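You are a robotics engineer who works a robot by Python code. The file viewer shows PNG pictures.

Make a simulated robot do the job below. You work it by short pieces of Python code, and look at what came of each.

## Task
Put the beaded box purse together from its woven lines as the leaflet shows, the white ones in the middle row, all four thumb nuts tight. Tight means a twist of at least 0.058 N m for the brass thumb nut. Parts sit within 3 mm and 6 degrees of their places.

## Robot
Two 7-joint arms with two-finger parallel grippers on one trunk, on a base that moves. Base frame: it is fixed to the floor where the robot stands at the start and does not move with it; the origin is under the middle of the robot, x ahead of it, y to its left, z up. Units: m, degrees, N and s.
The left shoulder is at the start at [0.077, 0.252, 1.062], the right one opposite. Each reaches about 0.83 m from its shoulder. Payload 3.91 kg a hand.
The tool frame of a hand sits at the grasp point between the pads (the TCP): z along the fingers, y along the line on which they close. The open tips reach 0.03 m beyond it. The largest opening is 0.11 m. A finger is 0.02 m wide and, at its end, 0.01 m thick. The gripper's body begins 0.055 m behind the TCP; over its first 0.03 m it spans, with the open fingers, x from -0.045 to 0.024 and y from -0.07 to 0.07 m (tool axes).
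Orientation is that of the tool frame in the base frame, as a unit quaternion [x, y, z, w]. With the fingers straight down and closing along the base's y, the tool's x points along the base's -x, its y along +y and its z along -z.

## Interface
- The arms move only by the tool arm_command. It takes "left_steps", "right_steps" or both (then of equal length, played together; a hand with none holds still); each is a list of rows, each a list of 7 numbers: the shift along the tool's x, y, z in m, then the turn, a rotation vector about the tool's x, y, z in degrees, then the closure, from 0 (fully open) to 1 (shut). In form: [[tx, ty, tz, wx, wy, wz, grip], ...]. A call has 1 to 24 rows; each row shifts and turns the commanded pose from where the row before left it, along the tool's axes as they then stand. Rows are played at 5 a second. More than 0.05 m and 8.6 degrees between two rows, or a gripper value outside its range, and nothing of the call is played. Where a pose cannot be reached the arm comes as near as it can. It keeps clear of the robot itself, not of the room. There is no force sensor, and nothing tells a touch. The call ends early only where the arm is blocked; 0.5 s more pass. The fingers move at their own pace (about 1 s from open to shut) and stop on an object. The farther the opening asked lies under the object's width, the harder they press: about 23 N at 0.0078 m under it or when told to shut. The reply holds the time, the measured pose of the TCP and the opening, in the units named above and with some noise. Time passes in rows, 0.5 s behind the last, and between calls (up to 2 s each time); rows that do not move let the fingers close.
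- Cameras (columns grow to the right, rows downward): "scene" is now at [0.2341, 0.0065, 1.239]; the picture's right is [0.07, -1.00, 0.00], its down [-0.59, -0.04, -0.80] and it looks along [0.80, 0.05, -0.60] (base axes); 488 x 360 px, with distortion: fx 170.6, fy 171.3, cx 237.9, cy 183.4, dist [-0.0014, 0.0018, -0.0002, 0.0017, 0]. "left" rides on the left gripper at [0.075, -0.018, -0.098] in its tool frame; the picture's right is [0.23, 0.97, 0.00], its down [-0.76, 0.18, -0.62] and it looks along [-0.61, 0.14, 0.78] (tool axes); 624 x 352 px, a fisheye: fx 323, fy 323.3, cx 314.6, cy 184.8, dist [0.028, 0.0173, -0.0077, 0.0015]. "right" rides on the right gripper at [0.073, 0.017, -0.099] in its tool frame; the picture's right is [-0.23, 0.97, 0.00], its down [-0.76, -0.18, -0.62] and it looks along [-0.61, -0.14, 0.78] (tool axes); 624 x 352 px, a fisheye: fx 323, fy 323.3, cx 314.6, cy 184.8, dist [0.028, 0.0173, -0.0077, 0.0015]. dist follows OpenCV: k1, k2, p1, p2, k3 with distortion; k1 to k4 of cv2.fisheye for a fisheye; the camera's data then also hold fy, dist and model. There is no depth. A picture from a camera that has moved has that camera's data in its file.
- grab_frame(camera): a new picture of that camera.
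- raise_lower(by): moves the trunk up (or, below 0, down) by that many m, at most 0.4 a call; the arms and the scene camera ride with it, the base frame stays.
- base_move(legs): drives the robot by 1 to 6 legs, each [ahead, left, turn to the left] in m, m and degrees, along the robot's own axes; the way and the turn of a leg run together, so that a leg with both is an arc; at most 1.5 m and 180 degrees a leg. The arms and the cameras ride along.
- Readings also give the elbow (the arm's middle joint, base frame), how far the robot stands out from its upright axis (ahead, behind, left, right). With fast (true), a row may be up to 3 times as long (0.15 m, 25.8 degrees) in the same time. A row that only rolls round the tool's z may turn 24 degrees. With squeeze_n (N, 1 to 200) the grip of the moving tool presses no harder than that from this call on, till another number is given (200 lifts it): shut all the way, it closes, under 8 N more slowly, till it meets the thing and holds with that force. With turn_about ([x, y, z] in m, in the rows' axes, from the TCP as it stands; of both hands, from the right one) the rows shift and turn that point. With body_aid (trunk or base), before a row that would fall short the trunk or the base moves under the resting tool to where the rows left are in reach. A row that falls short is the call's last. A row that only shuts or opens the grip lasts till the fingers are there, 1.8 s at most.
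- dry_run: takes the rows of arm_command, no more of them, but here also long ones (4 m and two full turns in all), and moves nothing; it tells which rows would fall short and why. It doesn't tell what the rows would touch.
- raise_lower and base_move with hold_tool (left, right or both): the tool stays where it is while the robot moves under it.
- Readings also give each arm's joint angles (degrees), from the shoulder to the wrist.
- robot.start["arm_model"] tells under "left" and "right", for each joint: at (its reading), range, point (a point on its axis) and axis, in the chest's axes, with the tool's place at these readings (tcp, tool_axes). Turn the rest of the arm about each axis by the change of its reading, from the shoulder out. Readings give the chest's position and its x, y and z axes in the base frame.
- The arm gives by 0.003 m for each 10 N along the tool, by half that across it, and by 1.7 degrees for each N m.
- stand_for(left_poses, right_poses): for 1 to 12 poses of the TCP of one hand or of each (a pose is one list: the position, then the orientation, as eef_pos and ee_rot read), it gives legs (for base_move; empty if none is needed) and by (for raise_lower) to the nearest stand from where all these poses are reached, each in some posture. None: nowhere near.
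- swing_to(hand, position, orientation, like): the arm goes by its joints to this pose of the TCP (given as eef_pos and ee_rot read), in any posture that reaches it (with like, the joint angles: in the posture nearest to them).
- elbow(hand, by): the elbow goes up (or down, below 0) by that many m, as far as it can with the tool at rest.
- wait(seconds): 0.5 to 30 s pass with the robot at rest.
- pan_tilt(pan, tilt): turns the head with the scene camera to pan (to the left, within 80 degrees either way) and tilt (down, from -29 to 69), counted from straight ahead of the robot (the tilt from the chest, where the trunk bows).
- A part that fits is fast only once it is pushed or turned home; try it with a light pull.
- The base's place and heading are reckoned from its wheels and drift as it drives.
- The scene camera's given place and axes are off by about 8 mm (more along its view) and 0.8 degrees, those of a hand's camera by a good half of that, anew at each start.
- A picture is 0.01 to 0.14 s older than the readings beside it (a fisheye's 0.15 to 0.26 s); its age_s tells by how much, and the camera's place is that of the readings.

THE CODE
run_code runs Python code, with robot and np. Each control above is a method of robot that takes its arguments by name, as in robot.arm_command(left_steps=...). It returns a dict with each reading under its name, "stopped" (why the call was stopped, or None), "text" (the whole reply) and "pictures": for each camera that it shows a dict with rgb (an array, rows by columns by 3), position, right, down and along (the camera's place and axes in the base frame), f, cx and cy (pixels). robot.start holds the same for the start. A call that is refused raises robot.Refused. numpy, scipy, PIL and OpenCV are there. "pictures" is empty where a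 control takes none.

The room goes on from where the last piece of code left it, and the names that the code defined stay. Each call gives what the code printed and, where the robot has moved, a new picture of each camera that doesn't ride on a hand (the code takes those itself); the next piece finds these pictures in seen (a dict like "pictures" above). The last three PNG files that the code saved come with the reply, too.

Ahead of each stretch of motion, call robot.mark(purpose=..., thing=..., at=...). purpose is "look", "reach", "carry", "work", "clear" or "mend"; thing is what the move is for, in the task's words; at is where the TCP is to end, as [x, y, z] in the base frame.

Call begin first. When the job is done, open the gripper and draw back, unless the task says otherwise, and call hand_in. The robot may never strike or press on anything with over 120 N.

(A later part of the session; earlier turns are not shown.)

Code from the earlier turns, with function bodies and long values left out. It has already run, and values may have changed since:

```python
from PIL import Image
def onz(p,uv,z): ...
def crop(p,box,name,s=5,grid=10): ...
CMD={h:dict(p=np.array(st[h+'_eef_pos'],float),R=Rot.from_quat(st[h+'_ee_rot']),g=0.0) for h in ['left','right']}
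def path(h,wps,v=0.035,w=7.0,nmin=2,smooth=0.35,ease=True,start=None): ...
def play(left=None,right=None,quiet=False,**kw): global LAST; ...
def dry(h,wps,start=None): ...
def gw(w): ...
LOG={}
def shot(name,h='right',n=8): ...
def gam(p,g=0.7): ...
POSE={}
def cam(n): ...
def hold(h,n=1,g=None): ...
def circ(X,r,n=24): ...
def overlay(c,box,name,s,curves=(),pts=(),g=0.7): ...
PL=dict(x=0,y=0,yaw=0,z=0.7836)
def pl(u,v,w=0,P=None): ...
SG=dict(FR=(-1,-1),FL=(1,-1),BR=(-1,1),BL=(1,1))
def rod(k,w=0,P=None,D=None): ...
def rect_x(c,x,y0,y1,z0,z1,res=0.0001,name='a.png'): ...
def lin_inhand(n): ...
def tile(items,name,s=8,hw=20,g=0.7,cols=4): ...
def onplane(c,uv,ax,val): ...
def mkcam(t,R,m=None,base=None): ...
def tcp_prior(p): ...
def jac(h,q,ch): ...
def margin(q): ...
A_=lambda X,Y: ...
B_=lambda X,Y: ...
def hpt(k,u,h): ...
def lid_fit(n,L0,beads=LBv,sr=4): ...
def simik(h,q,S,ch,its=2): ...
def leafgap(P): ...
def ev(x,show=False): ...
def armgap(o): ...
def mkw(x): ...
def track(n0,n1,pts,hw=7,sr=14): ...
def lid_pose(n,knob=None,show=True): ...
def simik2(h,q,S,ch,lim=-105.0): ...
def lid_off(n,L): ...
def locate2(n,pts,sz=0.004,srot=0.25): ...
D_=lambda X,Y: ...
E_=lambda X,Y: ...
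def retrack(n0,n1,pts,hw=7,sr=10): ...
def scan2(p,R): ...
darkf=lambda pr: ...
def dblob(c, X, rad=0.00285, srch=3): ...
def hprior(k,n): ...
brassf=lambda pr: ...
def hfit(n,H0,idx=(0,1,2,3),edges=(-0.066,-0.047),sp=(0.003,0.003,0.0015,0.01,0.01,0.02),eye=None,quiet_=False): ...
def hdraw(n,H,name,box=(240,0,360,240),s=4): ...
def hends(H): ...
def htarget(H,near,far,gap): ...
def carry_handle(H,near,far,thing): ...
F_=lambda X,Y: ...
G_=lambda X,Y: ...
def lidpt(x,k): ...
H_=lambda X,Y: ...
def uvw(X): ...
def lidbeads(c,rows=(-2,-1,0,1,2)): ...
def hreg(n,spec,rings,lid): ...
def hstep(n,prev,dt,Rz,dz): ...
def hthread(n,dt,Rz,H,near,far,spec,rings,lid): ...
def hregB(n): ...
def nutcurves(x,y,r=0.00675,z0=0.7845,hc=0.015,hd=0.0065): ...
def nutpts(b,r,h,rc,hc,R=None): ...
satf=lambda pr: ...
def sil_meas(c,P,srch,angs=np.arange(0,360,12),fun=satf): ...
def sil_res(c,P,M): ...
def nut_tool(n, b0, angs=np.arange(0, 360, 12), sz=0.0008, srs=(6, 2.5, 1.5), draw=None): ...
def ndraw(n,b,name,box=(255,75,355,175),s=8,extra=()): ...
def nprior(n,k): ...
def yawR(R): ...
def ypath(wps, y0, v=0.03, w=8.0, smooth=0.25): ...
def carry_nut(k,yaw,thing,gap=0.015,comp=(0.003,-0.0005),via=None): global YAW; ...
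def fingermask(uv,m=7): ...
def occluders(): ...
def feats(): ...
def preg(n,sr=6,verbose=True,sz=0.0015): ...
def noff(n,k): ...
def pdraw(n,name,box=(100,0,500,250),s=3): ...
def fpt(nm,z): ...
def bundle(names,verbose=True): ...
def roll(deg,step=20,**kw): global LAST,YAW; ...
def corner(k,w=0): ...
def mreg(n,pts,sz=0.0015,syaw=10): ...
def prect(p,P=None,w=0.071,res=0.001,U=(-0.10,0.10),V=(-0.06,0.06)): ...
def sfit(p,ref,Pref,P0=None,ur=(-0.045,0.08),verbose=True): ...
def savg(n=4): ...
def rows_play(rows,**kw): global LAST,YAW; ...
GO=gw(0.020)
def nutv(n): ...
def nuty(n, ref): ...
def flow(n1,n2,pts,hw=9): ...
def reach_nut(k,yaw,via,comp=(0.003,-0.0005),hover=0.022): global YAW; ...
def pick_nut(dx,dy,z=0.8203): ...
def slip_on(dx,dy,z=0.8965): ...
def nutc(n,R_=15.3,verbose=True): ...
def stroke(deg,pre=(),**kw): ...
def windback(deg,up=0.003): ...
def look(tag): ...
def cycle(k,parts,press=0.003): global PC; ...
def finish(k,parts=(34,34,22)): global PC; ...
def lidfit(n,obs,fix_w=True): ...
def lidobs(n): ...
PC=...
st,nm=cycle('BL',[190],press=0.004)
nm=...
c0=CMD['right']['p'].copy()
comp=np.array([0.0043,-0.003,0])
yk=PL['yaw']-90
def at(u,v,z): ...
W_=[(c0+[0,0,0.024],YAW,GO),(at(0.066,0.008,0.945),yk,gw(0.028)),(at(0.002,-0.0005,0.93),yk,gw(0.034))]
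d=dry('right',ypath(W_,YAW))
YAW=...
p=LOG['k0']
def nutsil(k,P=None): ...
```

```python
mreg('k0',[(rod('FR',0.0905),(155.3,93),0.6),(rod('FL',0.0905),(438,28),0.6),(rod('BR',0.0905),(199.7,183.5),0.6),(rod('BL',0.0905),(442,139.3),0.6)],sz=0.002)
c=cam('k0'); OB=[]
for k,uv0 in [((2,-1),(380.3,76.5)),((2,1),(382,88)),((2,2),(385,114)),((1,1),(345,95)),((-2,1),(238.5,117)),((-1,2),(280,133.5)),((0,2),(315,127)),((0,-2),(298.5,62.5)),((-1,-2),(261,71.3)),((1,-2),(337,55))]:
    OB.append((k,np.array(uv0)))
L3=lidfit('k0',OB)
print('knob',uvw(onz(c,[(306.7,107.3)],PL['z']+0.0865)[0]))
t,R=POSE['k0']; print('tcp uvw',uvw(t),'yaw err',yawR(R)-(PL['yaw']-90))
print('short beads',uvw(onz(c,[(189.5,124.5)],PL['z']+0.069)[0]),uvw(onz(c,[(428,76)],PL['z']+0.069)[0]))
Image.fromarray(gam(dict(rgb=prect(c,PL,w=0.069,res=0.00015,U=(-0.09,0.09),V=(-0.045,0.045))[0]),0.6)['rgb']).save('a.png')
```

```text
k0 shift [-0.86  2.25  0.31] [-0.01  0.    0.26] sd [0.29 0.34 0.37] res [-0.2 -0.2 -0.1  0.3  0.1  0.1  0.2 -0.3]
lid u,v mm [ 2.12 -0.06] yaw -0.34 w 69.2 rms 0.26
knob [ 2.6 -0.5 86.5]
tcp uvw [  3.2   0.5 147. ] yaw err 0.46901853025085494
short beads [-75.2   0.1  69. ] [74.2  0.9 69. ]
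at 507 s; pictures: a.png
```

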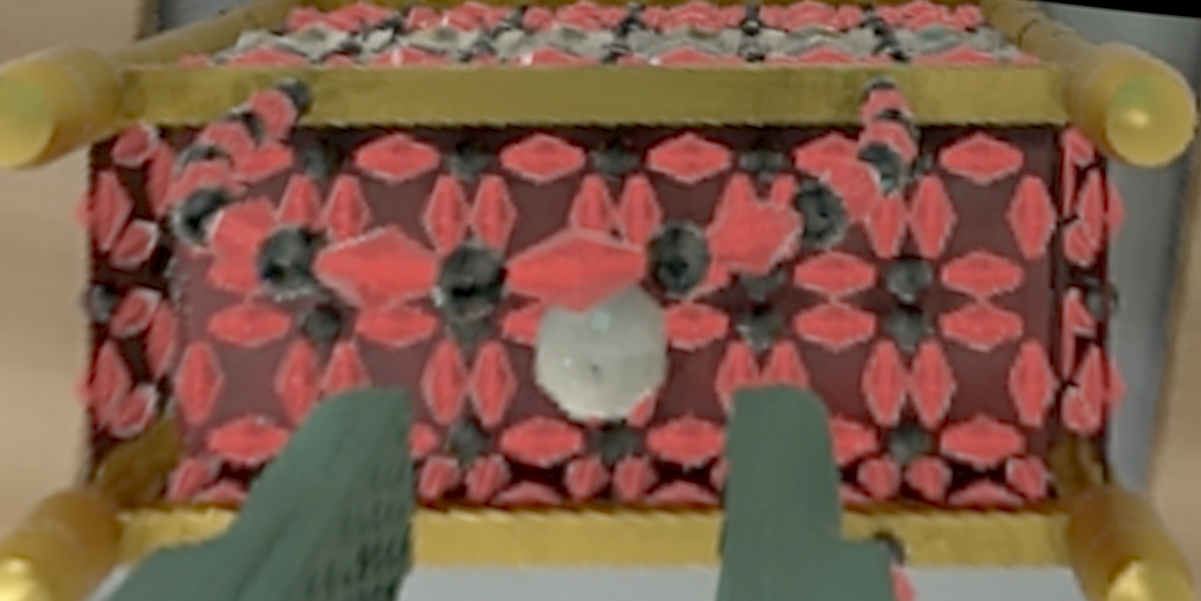

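```python
LIDX=L3.copy()
eu=pl(1,0)-pl(0,0); ev=pl(0,1)-pl(0,0); c0=CMD['right']['p'].copy(); t=c0-eu*0.003-ev*0.0005; m=t.copy(); m[2]=0.918; t[2]=0.8955
robot.mark(purpose='mend',thing='lid',at=t.tolist())
r=play(right=path('right',[(m,None,None),(t,None,gw(0.032))],v=0.012))
shot('k1','right',n=16); POSE['k1']=(tcp_prior(LOG['k1'])[0]+POSE['k0'][0]-tcp_prior(LOG['k0'])[0],POSE['k0'][1]); preg('k1',sr=5); t_,R=POSE['k1']; print('tcp uvw',uvw(t_))
overlay(cam('k1'),(90,0,540,270),'b.png',3,[circ(rod(k,0.0905),0.0058) for k in SG],[x[0] for x in LOG['k1']['pts']])
```

```text
right pos [ 0.5925 -0.0114  0.8964] err mm [-5.3  1.9  0.9] deg [-0.02  0.34  0.19] w 0.0322 q [120.6, 27.2, -83.9, 111.9, 91.1, -95.5, 86.9]
t 508.8 stopped None chest [0.2013, -0.0021, 1.0724]
k1 6 pts rms 1.47 shift [1.5 1.2 1.6] yaw 0.57 sd [0.31 0.22 0.66] 0.3
tcp uvw [ -2.    1.5 113.9]
at 509 s; pictures: scene, b.png
```

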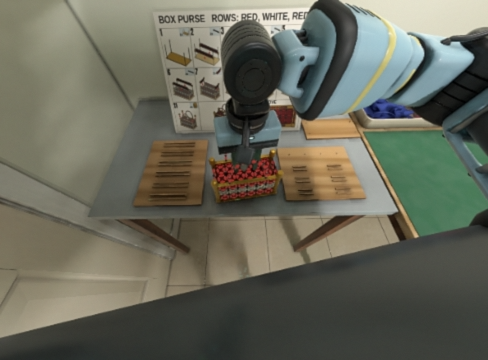

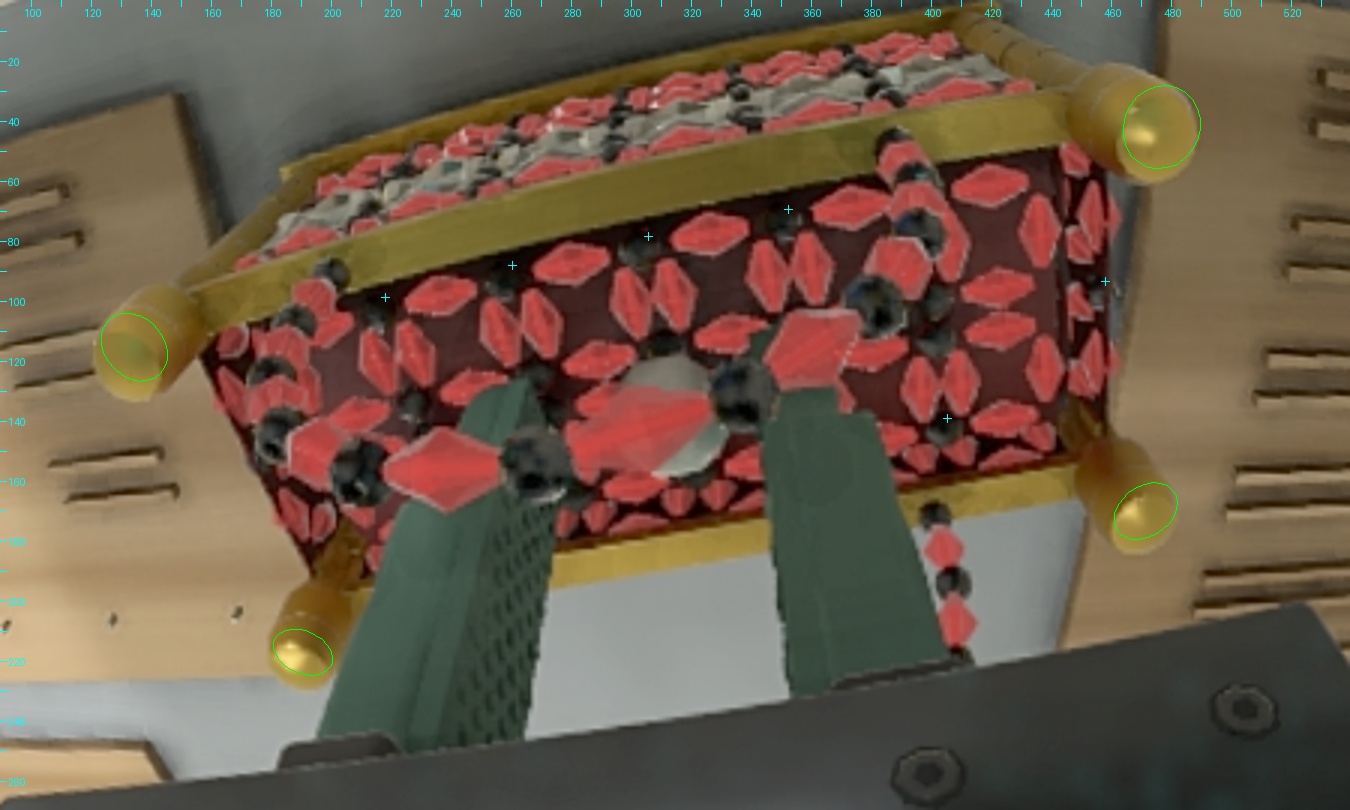

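```python
p=LOG['k1']; tile([(p,(135,118)),(p,(472,43)),(p,(190,217)),(p,(468,171))],'a.png',s=9,hw=21,g=0.7)
```

```text
at 509 s; pictures: a.png
```

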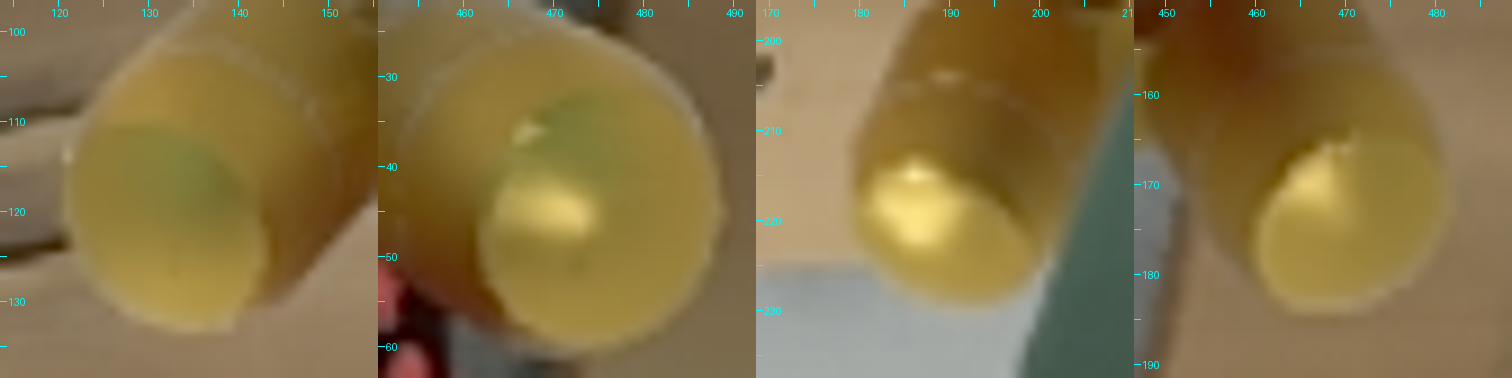

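```python
mreg('k1',[(rod('FR',0.0905),(132,121.7),0.6),(rod('FL',0.0905),(475.3,46),0.6),(rod('BR',0.0905),(190,221.5),0.6),(rod('BL',0.0905),(470.7,174.3),0.6)],sz=0.002)
t_,R=POSE['k1']; e=uvw(t_+R.apply([0,0,0.025])); print('grip point uvw',e)
def beadfit(n,seeds):
    c=cam(n); return lidfit(n,[(k,np.array(uv)) for k,uv in seeds])
overlay(cam('k1'),(200,60,460,200),'b.png',6,[],[x for k,x in lidbeads(None)])
```

```text
k1 shift [-0.19  2.31  0.  ] [-0.05 -0.03  0.18] sd [0.2  0.25 0.26] res [ 0.3 -0.1  0.1  0.1 -0.4  0.5 -0.1 -0.3]
grip point uvw [-0.7 -0.2 87.3]
at 509 s; pictures: b.png
```

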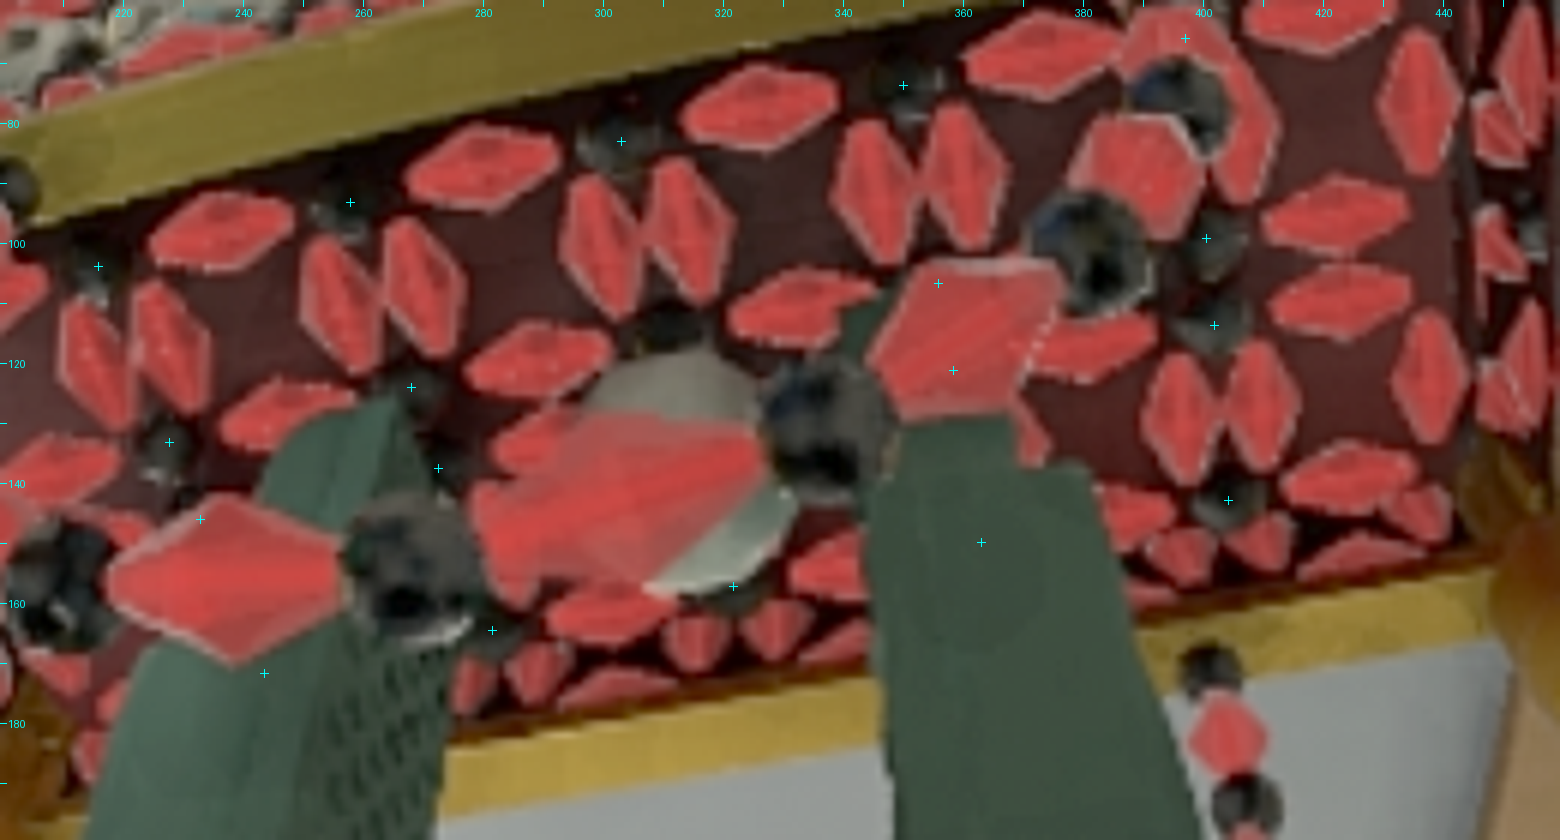

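```python
robot.mark(purpose='mend',thing='lid',at=CMD['right']['p'].tolist())
r=rows_play([[0,0,0,0,0,0,gw(0.026)],[0,0,0,0,0,0,gw(0.0205)]],squeeze_n=10)
shot('k2','right',n=16)
print(flow('k1','k2',[(132,121),(475,46),(190,221),(470,174),(325,78),(280,87),(422,95),(422,110),(423,139),(235,98),(330,50),(452,60)],hw=8))
POSE['k2']=POSE['k1']; overlay(cam('k2'),(110,20,500,240),'b.png',4,[circ(rod(k,0.0905),0.0058) for k in SG],[x for k,x in lidbeads(None)])
```

```text
right pos [ 0.5925 -0.0115  0.8964] err mm [-5.3  1.8  0.9] deg [-0.02  0.34  0.19] w 0.0218 q [120.6, 27.2, -83.9, 111.9, 91.1, -95.5, 86.9]
t 509.8 stopped None chest [0.2013, -0.0021, 1.0724]
[[-0.07  0.51]
 [ 0.33  0.02]
 [-0.02  0.18]
 [ 0.19  0.  ]
 [-3.36  0.7 ]
 [-3.22  0.78]
 [-3.13  0.43]
 [-2.85  0.5 ]
 [-2.07  0.29]
 [-3.06  0.94]
 [-0.2   0.  ]
 [ 0.02  0.08]]
at 510 s; pictures: scene, b.png
```

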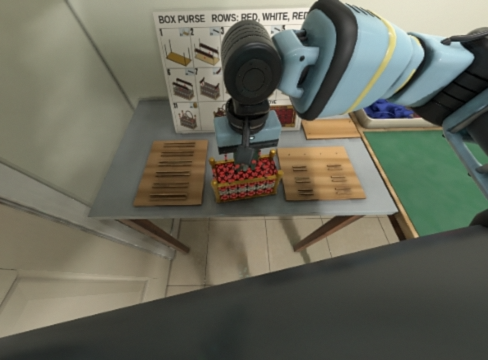

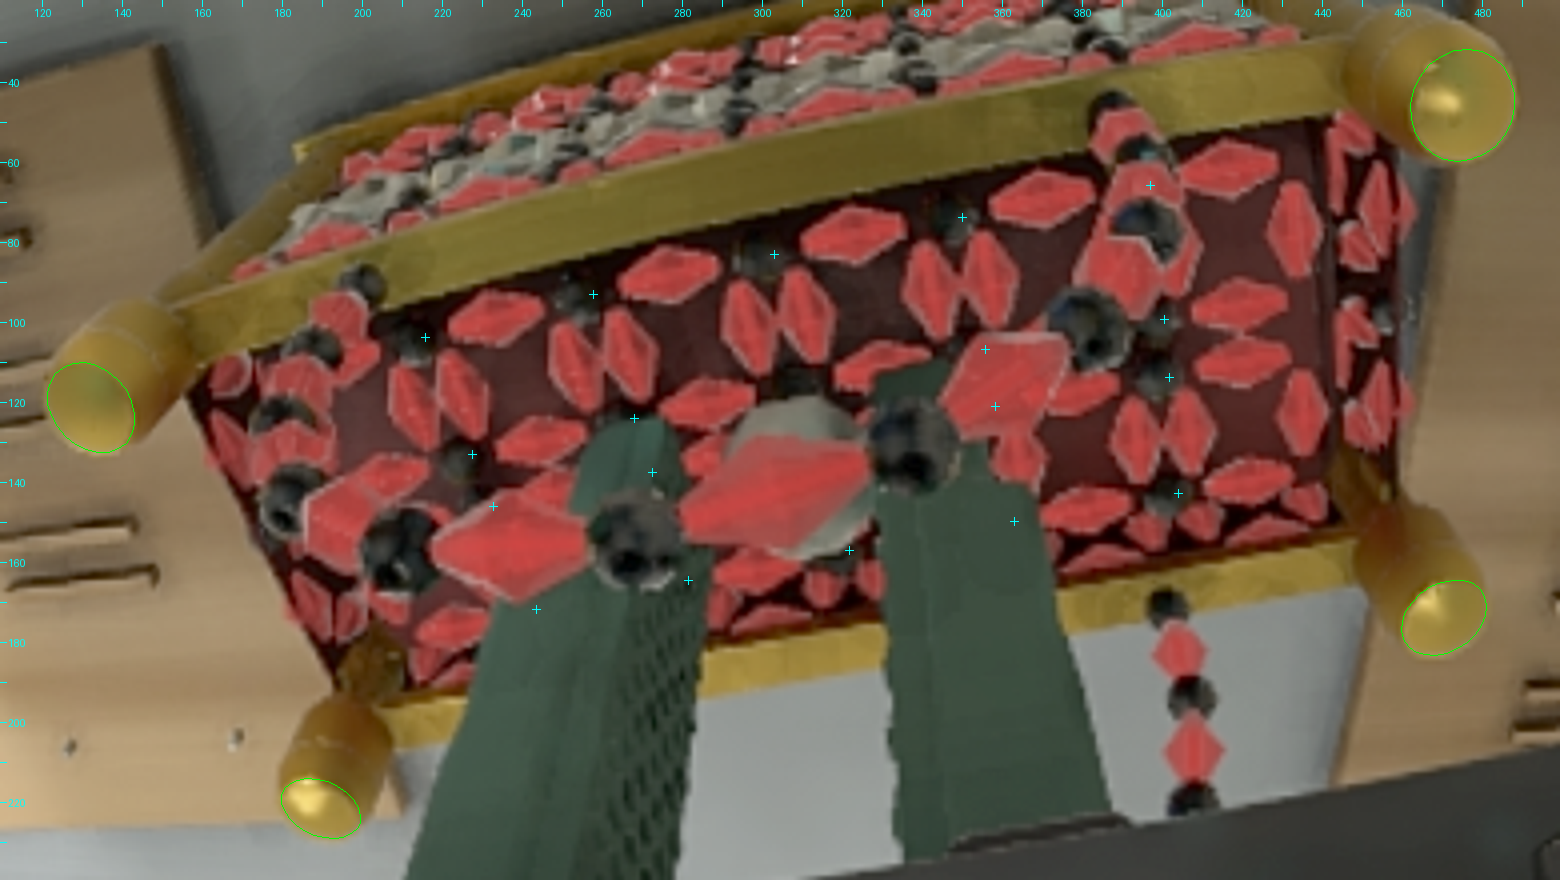

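```python
c0=CMD['right']['p'].copy(); t=c0+[0,0,0.09]
robot.mark(purpose='clear',thing='lid',at=t.tolist())
play(right=hold('right',1,gw(0.034)),quiet=True,squeeze_n=200)
r=play(right=path('right',[(t,None,gw(0.036))],v=0.025))
shot('k3','right',n=20); crop(gam(LOG['k3'],0.7),(170,0,470,160),'a.png',5,grid=10)
a=crop(gam(LOG['n8'],0.55),(200,0,330,140),'b.png',6,grid=10); b=crop(gam(LOG['s2'],0.55),(200,0,330,140),'b.png',6,grid=10)
W=Image.new('RGB',(a.width*2,a.height)); W.paste(a,(0,0)); W.paste(b,(a.width,0)); W.save('b.png')
```

```text
right pos [ 0.5923 -0.0108  0.9856] err mm [-5.5  2.5  0.1] deg [0.09 0.35 0.19] w 0.0359 q [131.0, 26.0, -79.9, 108.2, 102.3, -100.6, 86.3]
t 512.0 stopped None chest [0.2013, -0.0023, 1.0715]
at 512 s; pictures: scene, a.png, b.png
```

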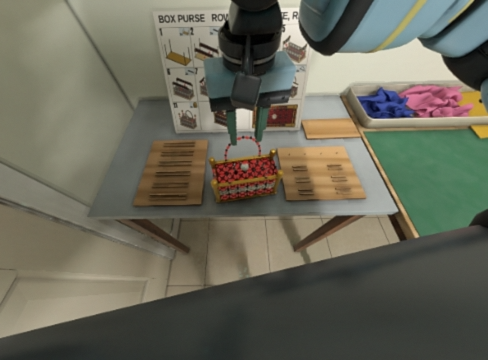

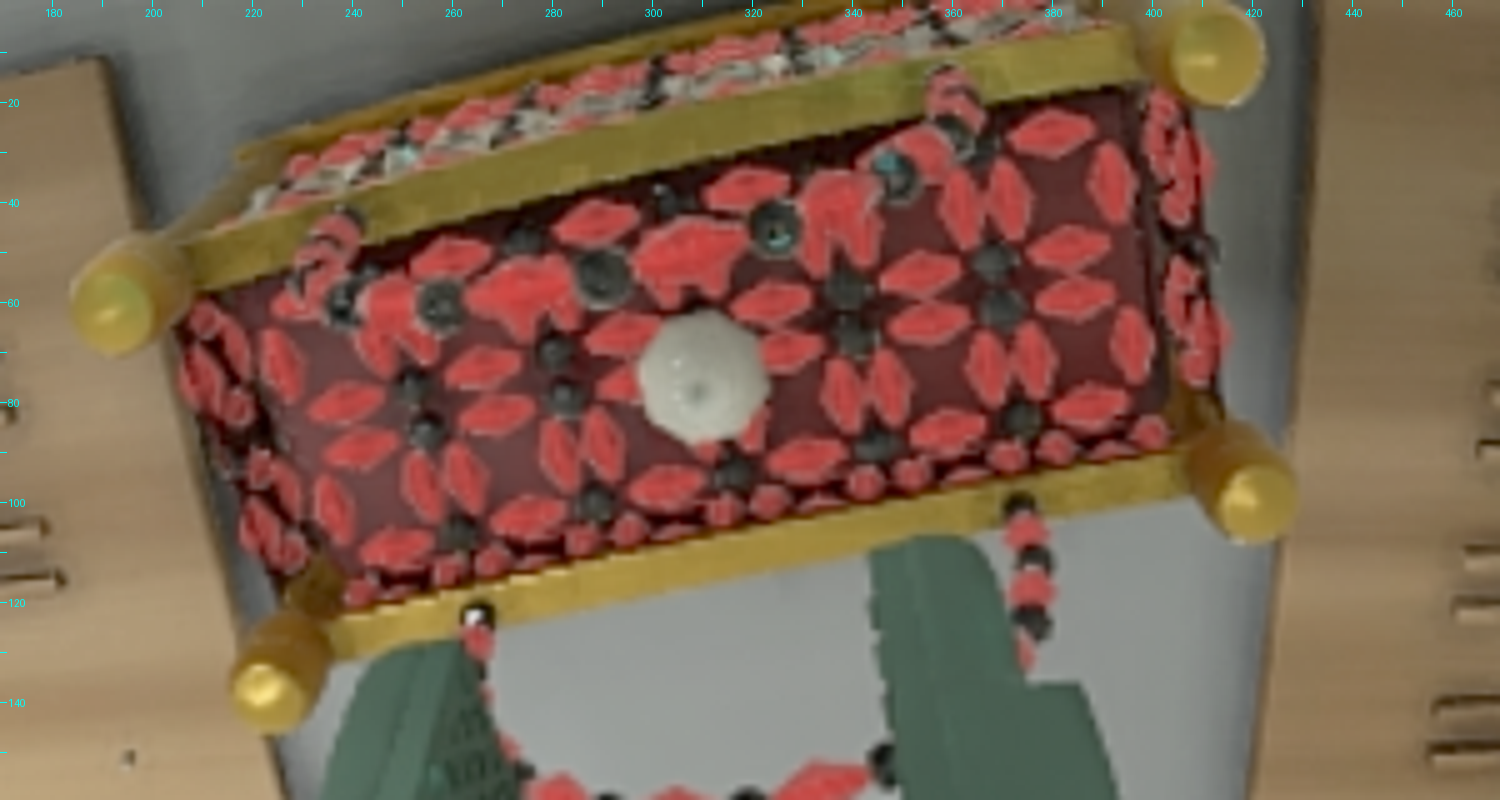

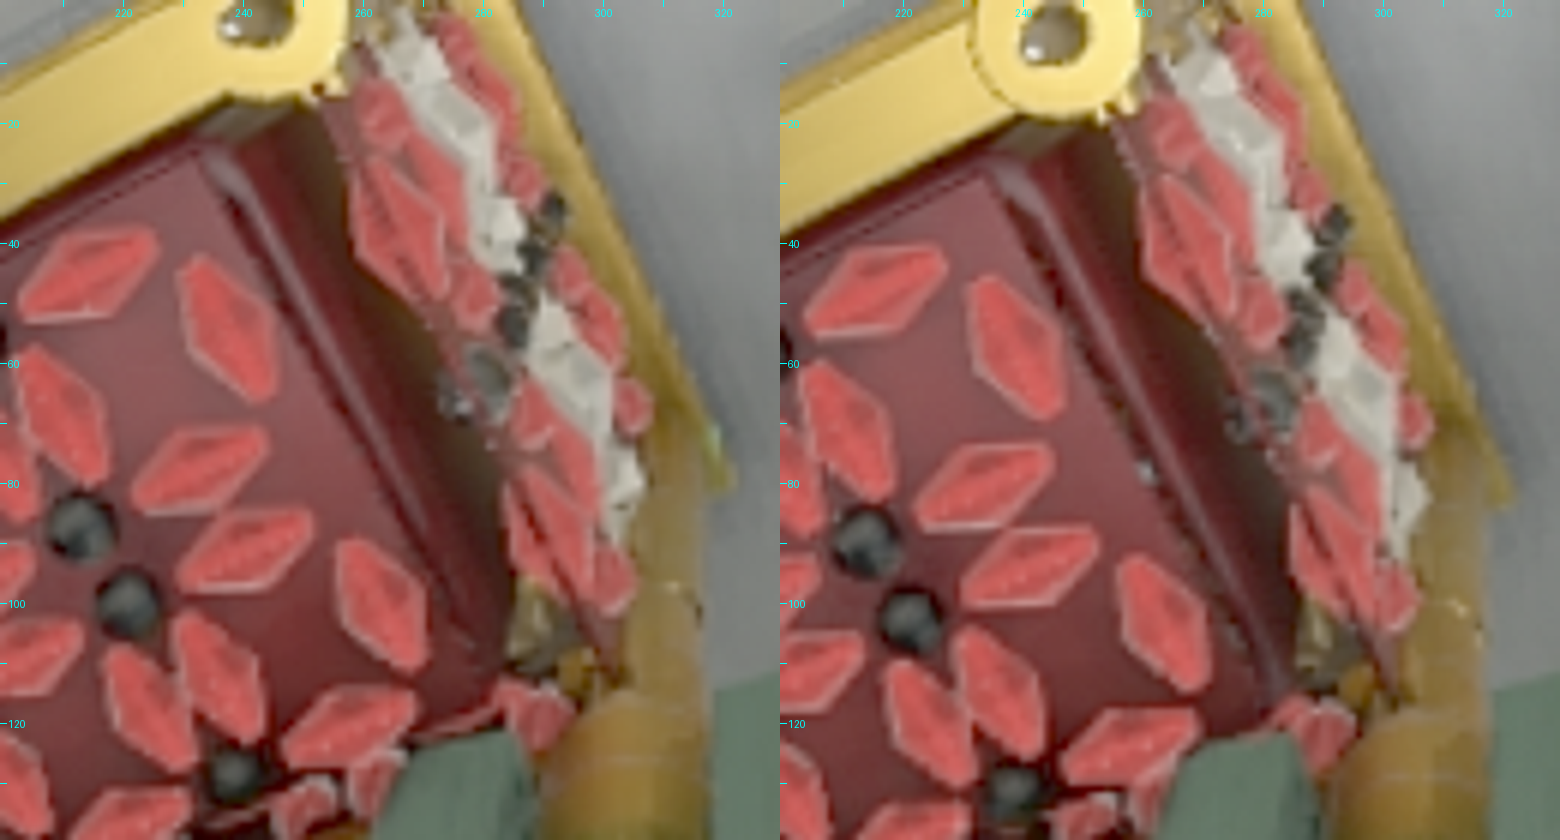

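```python
p=LOG['k3']; tile([(p,(194,60)),(p,(411,16)),(p,(224,136)),(p,(419,97))],'a.png',s=11,hw=16,g=0.7)
mreg('k3',[(rod('FR',0.0905),(191.7,62),0.7),(rod('FL',0.0905),(413.5,11.7),0.7),(rod('BR',0.0905),(222.7,139.5),0.7),(rod('BL',0.0905),(421,100.7),0.7)],sz=0.002)
c=cam('k3'); LIDX[0]=0.0006
OB=[(k,dblob(c,lidpt(LIDX,k),0.003,srch=2.5)) for k in [(2,-1),(2,1),(2,2),(1,-1),(1,1),(1,2),(0,2),(-1,2),(-2,2),(-1,1),(-1,-1),(-2,1),(-2,-1)]]
L4=lidfit('k3',OB); print('knob',uvw(onz(c,[(310,74.8)],PL['z']+0.0865)[0]))
overlay(c,(170,0,470,160),'b.png',5,[circ(rod(k,0.0905),0.0058) for k in SG],[lidpt(L4,k) for k,_ in OB])
```

```text
k3 shift [ 0.56  2.82 -0.44] [ 0.02 -0.    0.41] sd [0.5  0.53 0.65] res [-0.2 -0.2 -0.3  0.   0.4 -0.   0.2  0.2]
lid u,v mm [0.68 0.05] yaw 0.09 w 69.1 rms 0.25
knob [ 0.8 -0.6 86.5]
at 512 s; pictures: a.png, b.png
```

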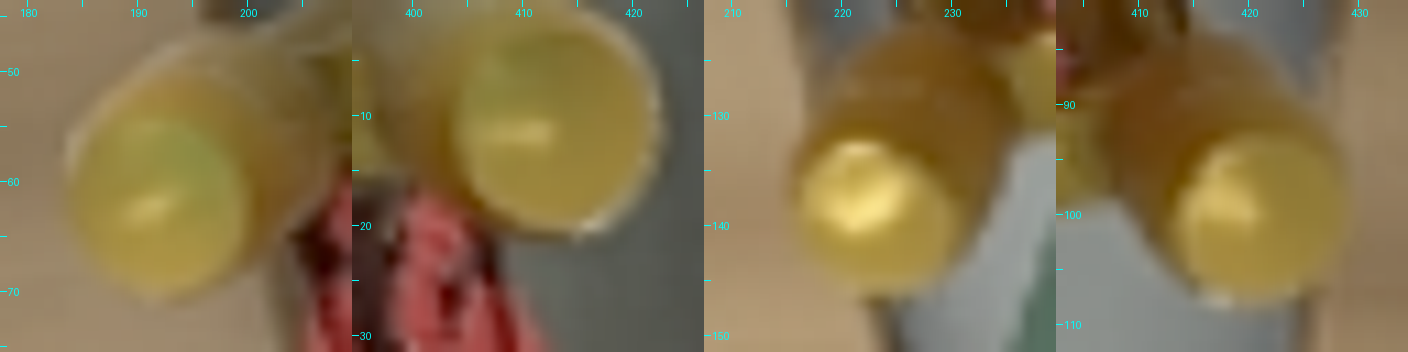

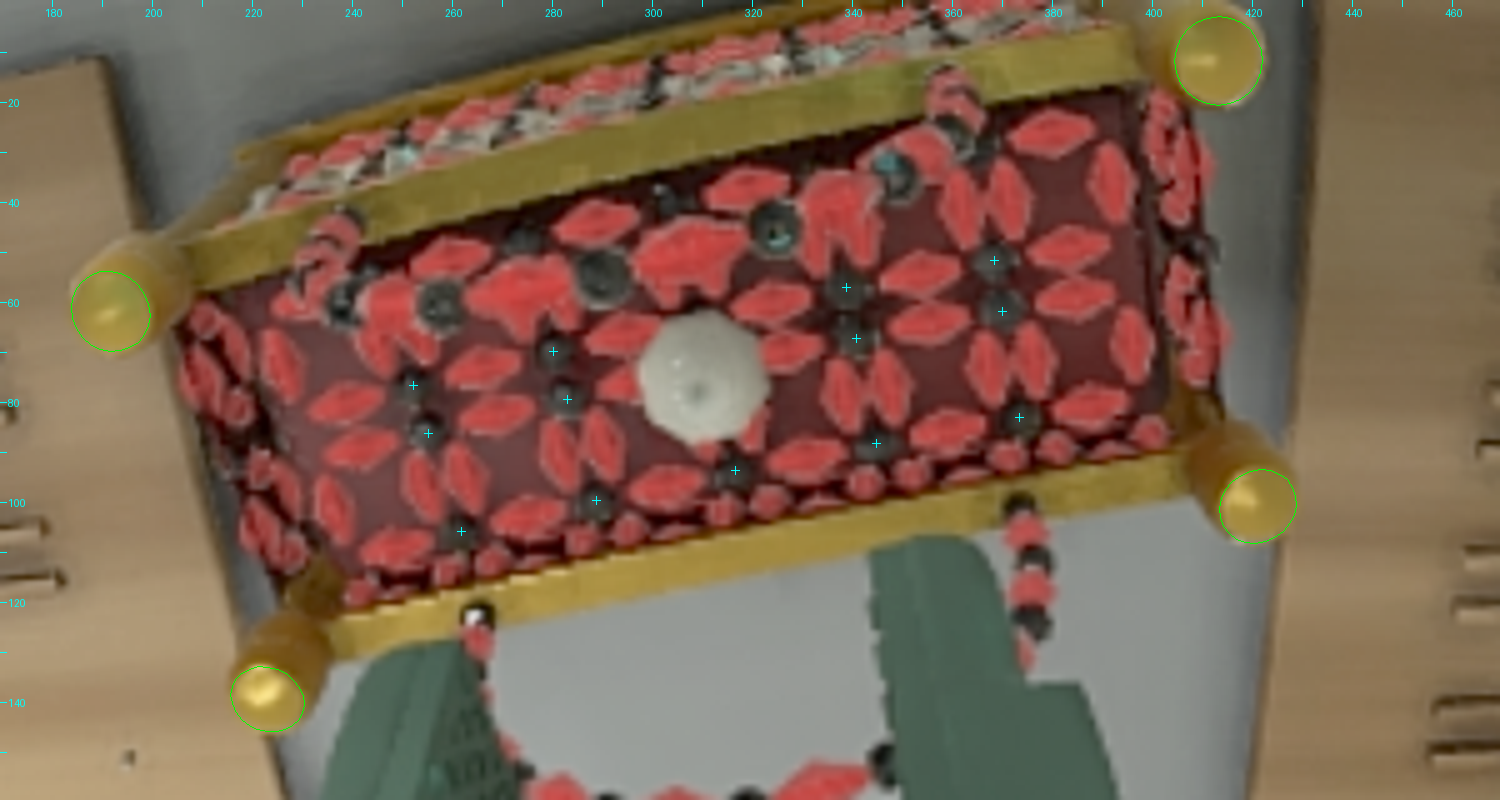

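```python
c0=CMD['right']['p'].copy(); t=np.array([0.565,-0.21,1.02])
W_=[(c0+[-0.004,-0.03,0.018],None,gw(0.05)),(t,None,0.0)]; d=dry('right',W_)
if 'every row' in d['text']:
    robot.mark(purpose='clear',thing='purse',at=t.tolist())
    S=path('right',W_,v=0.03); cl=CMD['left']; SL=[(cl['p'].copy(),cl['R'],cl['g']*(1-(i+1)/len(S))) for i in range(len(S))]
    r=play(right=S,left=SL); print(r['left_elbow'],r['right_elbow'])
sc=savg(10); crop(gam(sc,0.8),(150,110,340,230),'a.png',7,grid=0)
Image.fromarray(np.hstack([robot.start['pictures']['scene']['rgb'],sc['rgb']])).resize((976*3//2,360*3//2),Image.BICUBIC).save('b.png')
shot('end','right',n=8); crop(gam(LOG['end'],0.7),(0,0,624,352),'c.png',2,grid=0)
```

```text
every row is in reach
left pos [0.7291 0.1008 1.321 ] err mm [-0.9  0.8  1. ] deg [-0.12 -0.19 -0.04] w 0.1102 q [144.2, 3.2, -38.0, 52.5, 76.2, -97.5, -1.9]
right pos [ 0.5607 -0.2092  1.0201] err mm [-4.3  0.8  0.1] deg [0.21 0.24 0.31] w 0.1099 q [135.5, 61.3, -74.3, 127.5, 112.5, -107.0, 72.7]
t 514.2 stopped None chest [0.2023, -0.0021, 1.0699]
[0.4752, 0.3006, 1.2036] [0.4848, -0.4907, 1.1093]
at 514 s; pictures: scene, a.png, b.png, c.png
```

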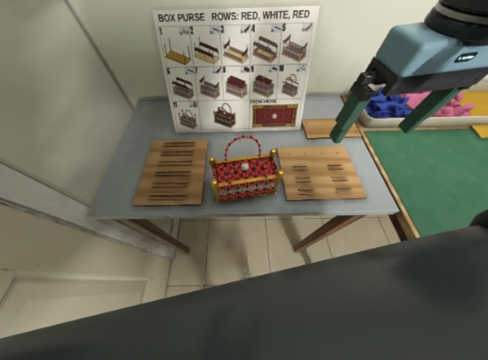

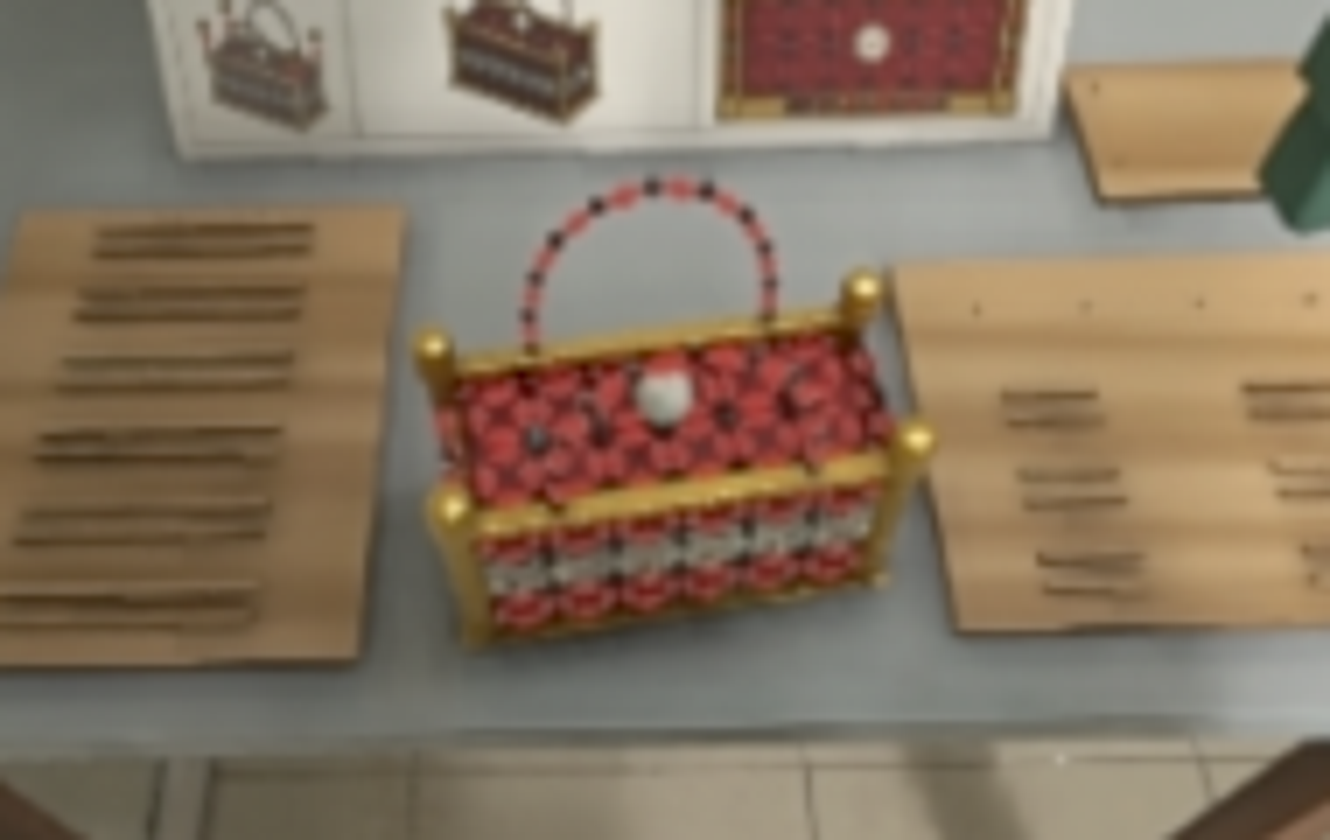

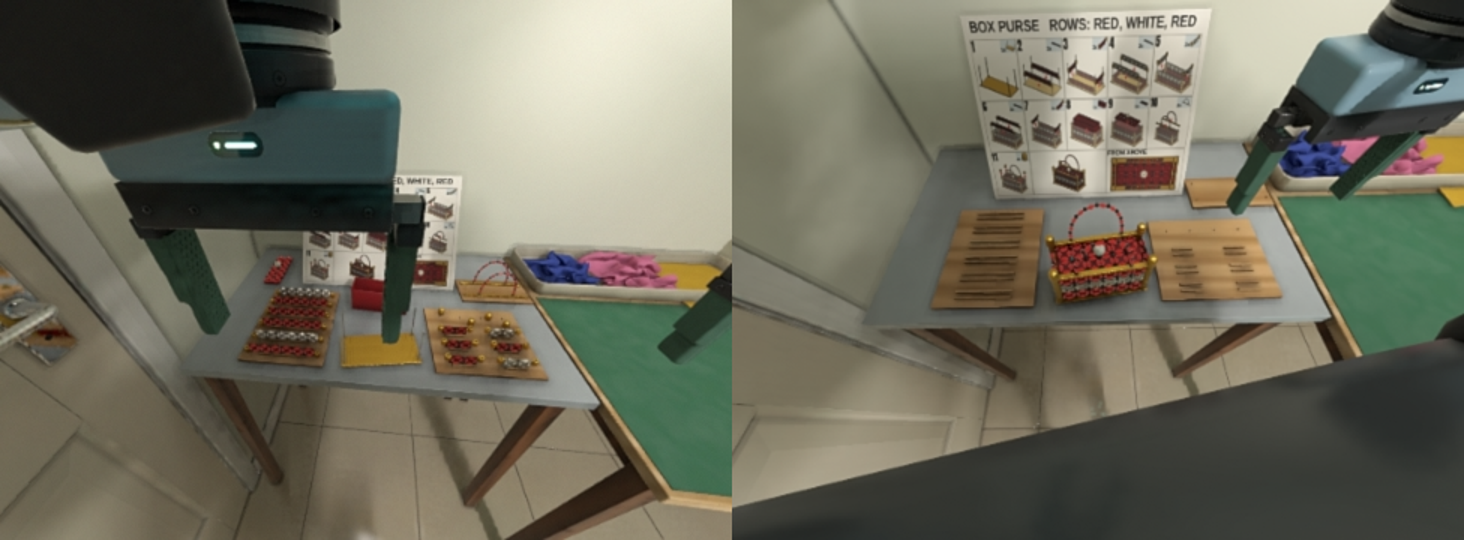

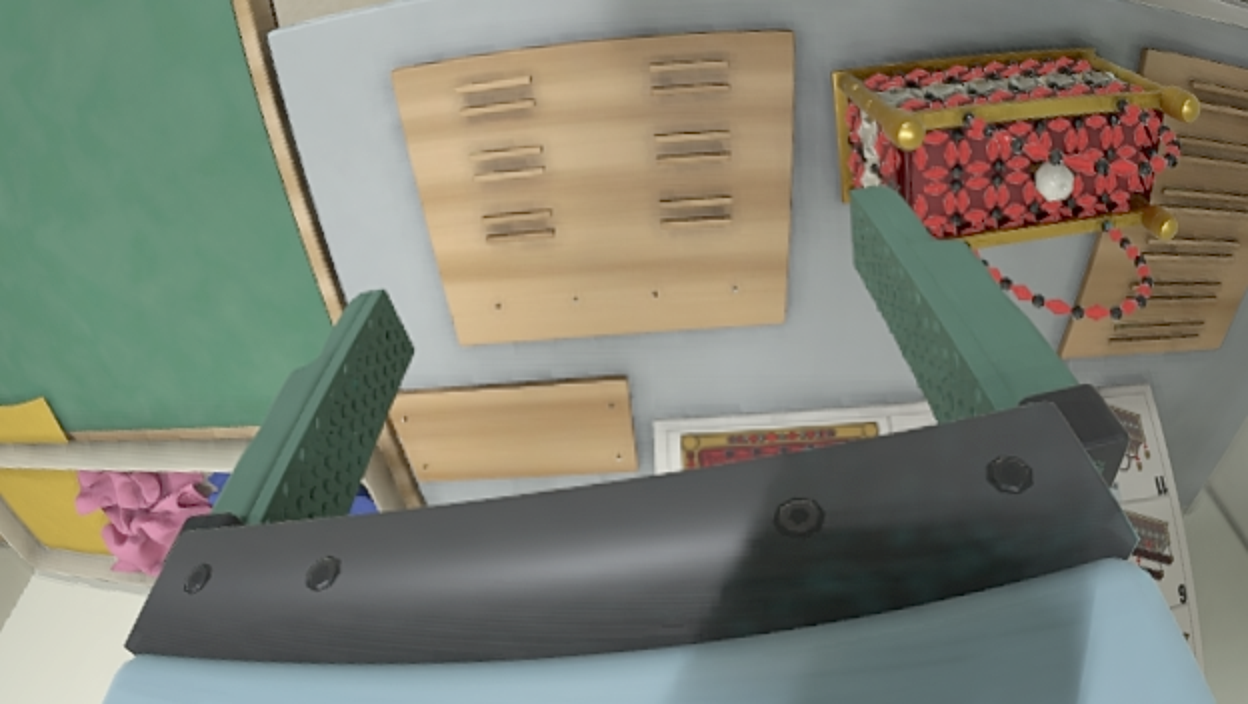

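Request:
hand_in()

```text
Handed in.
```

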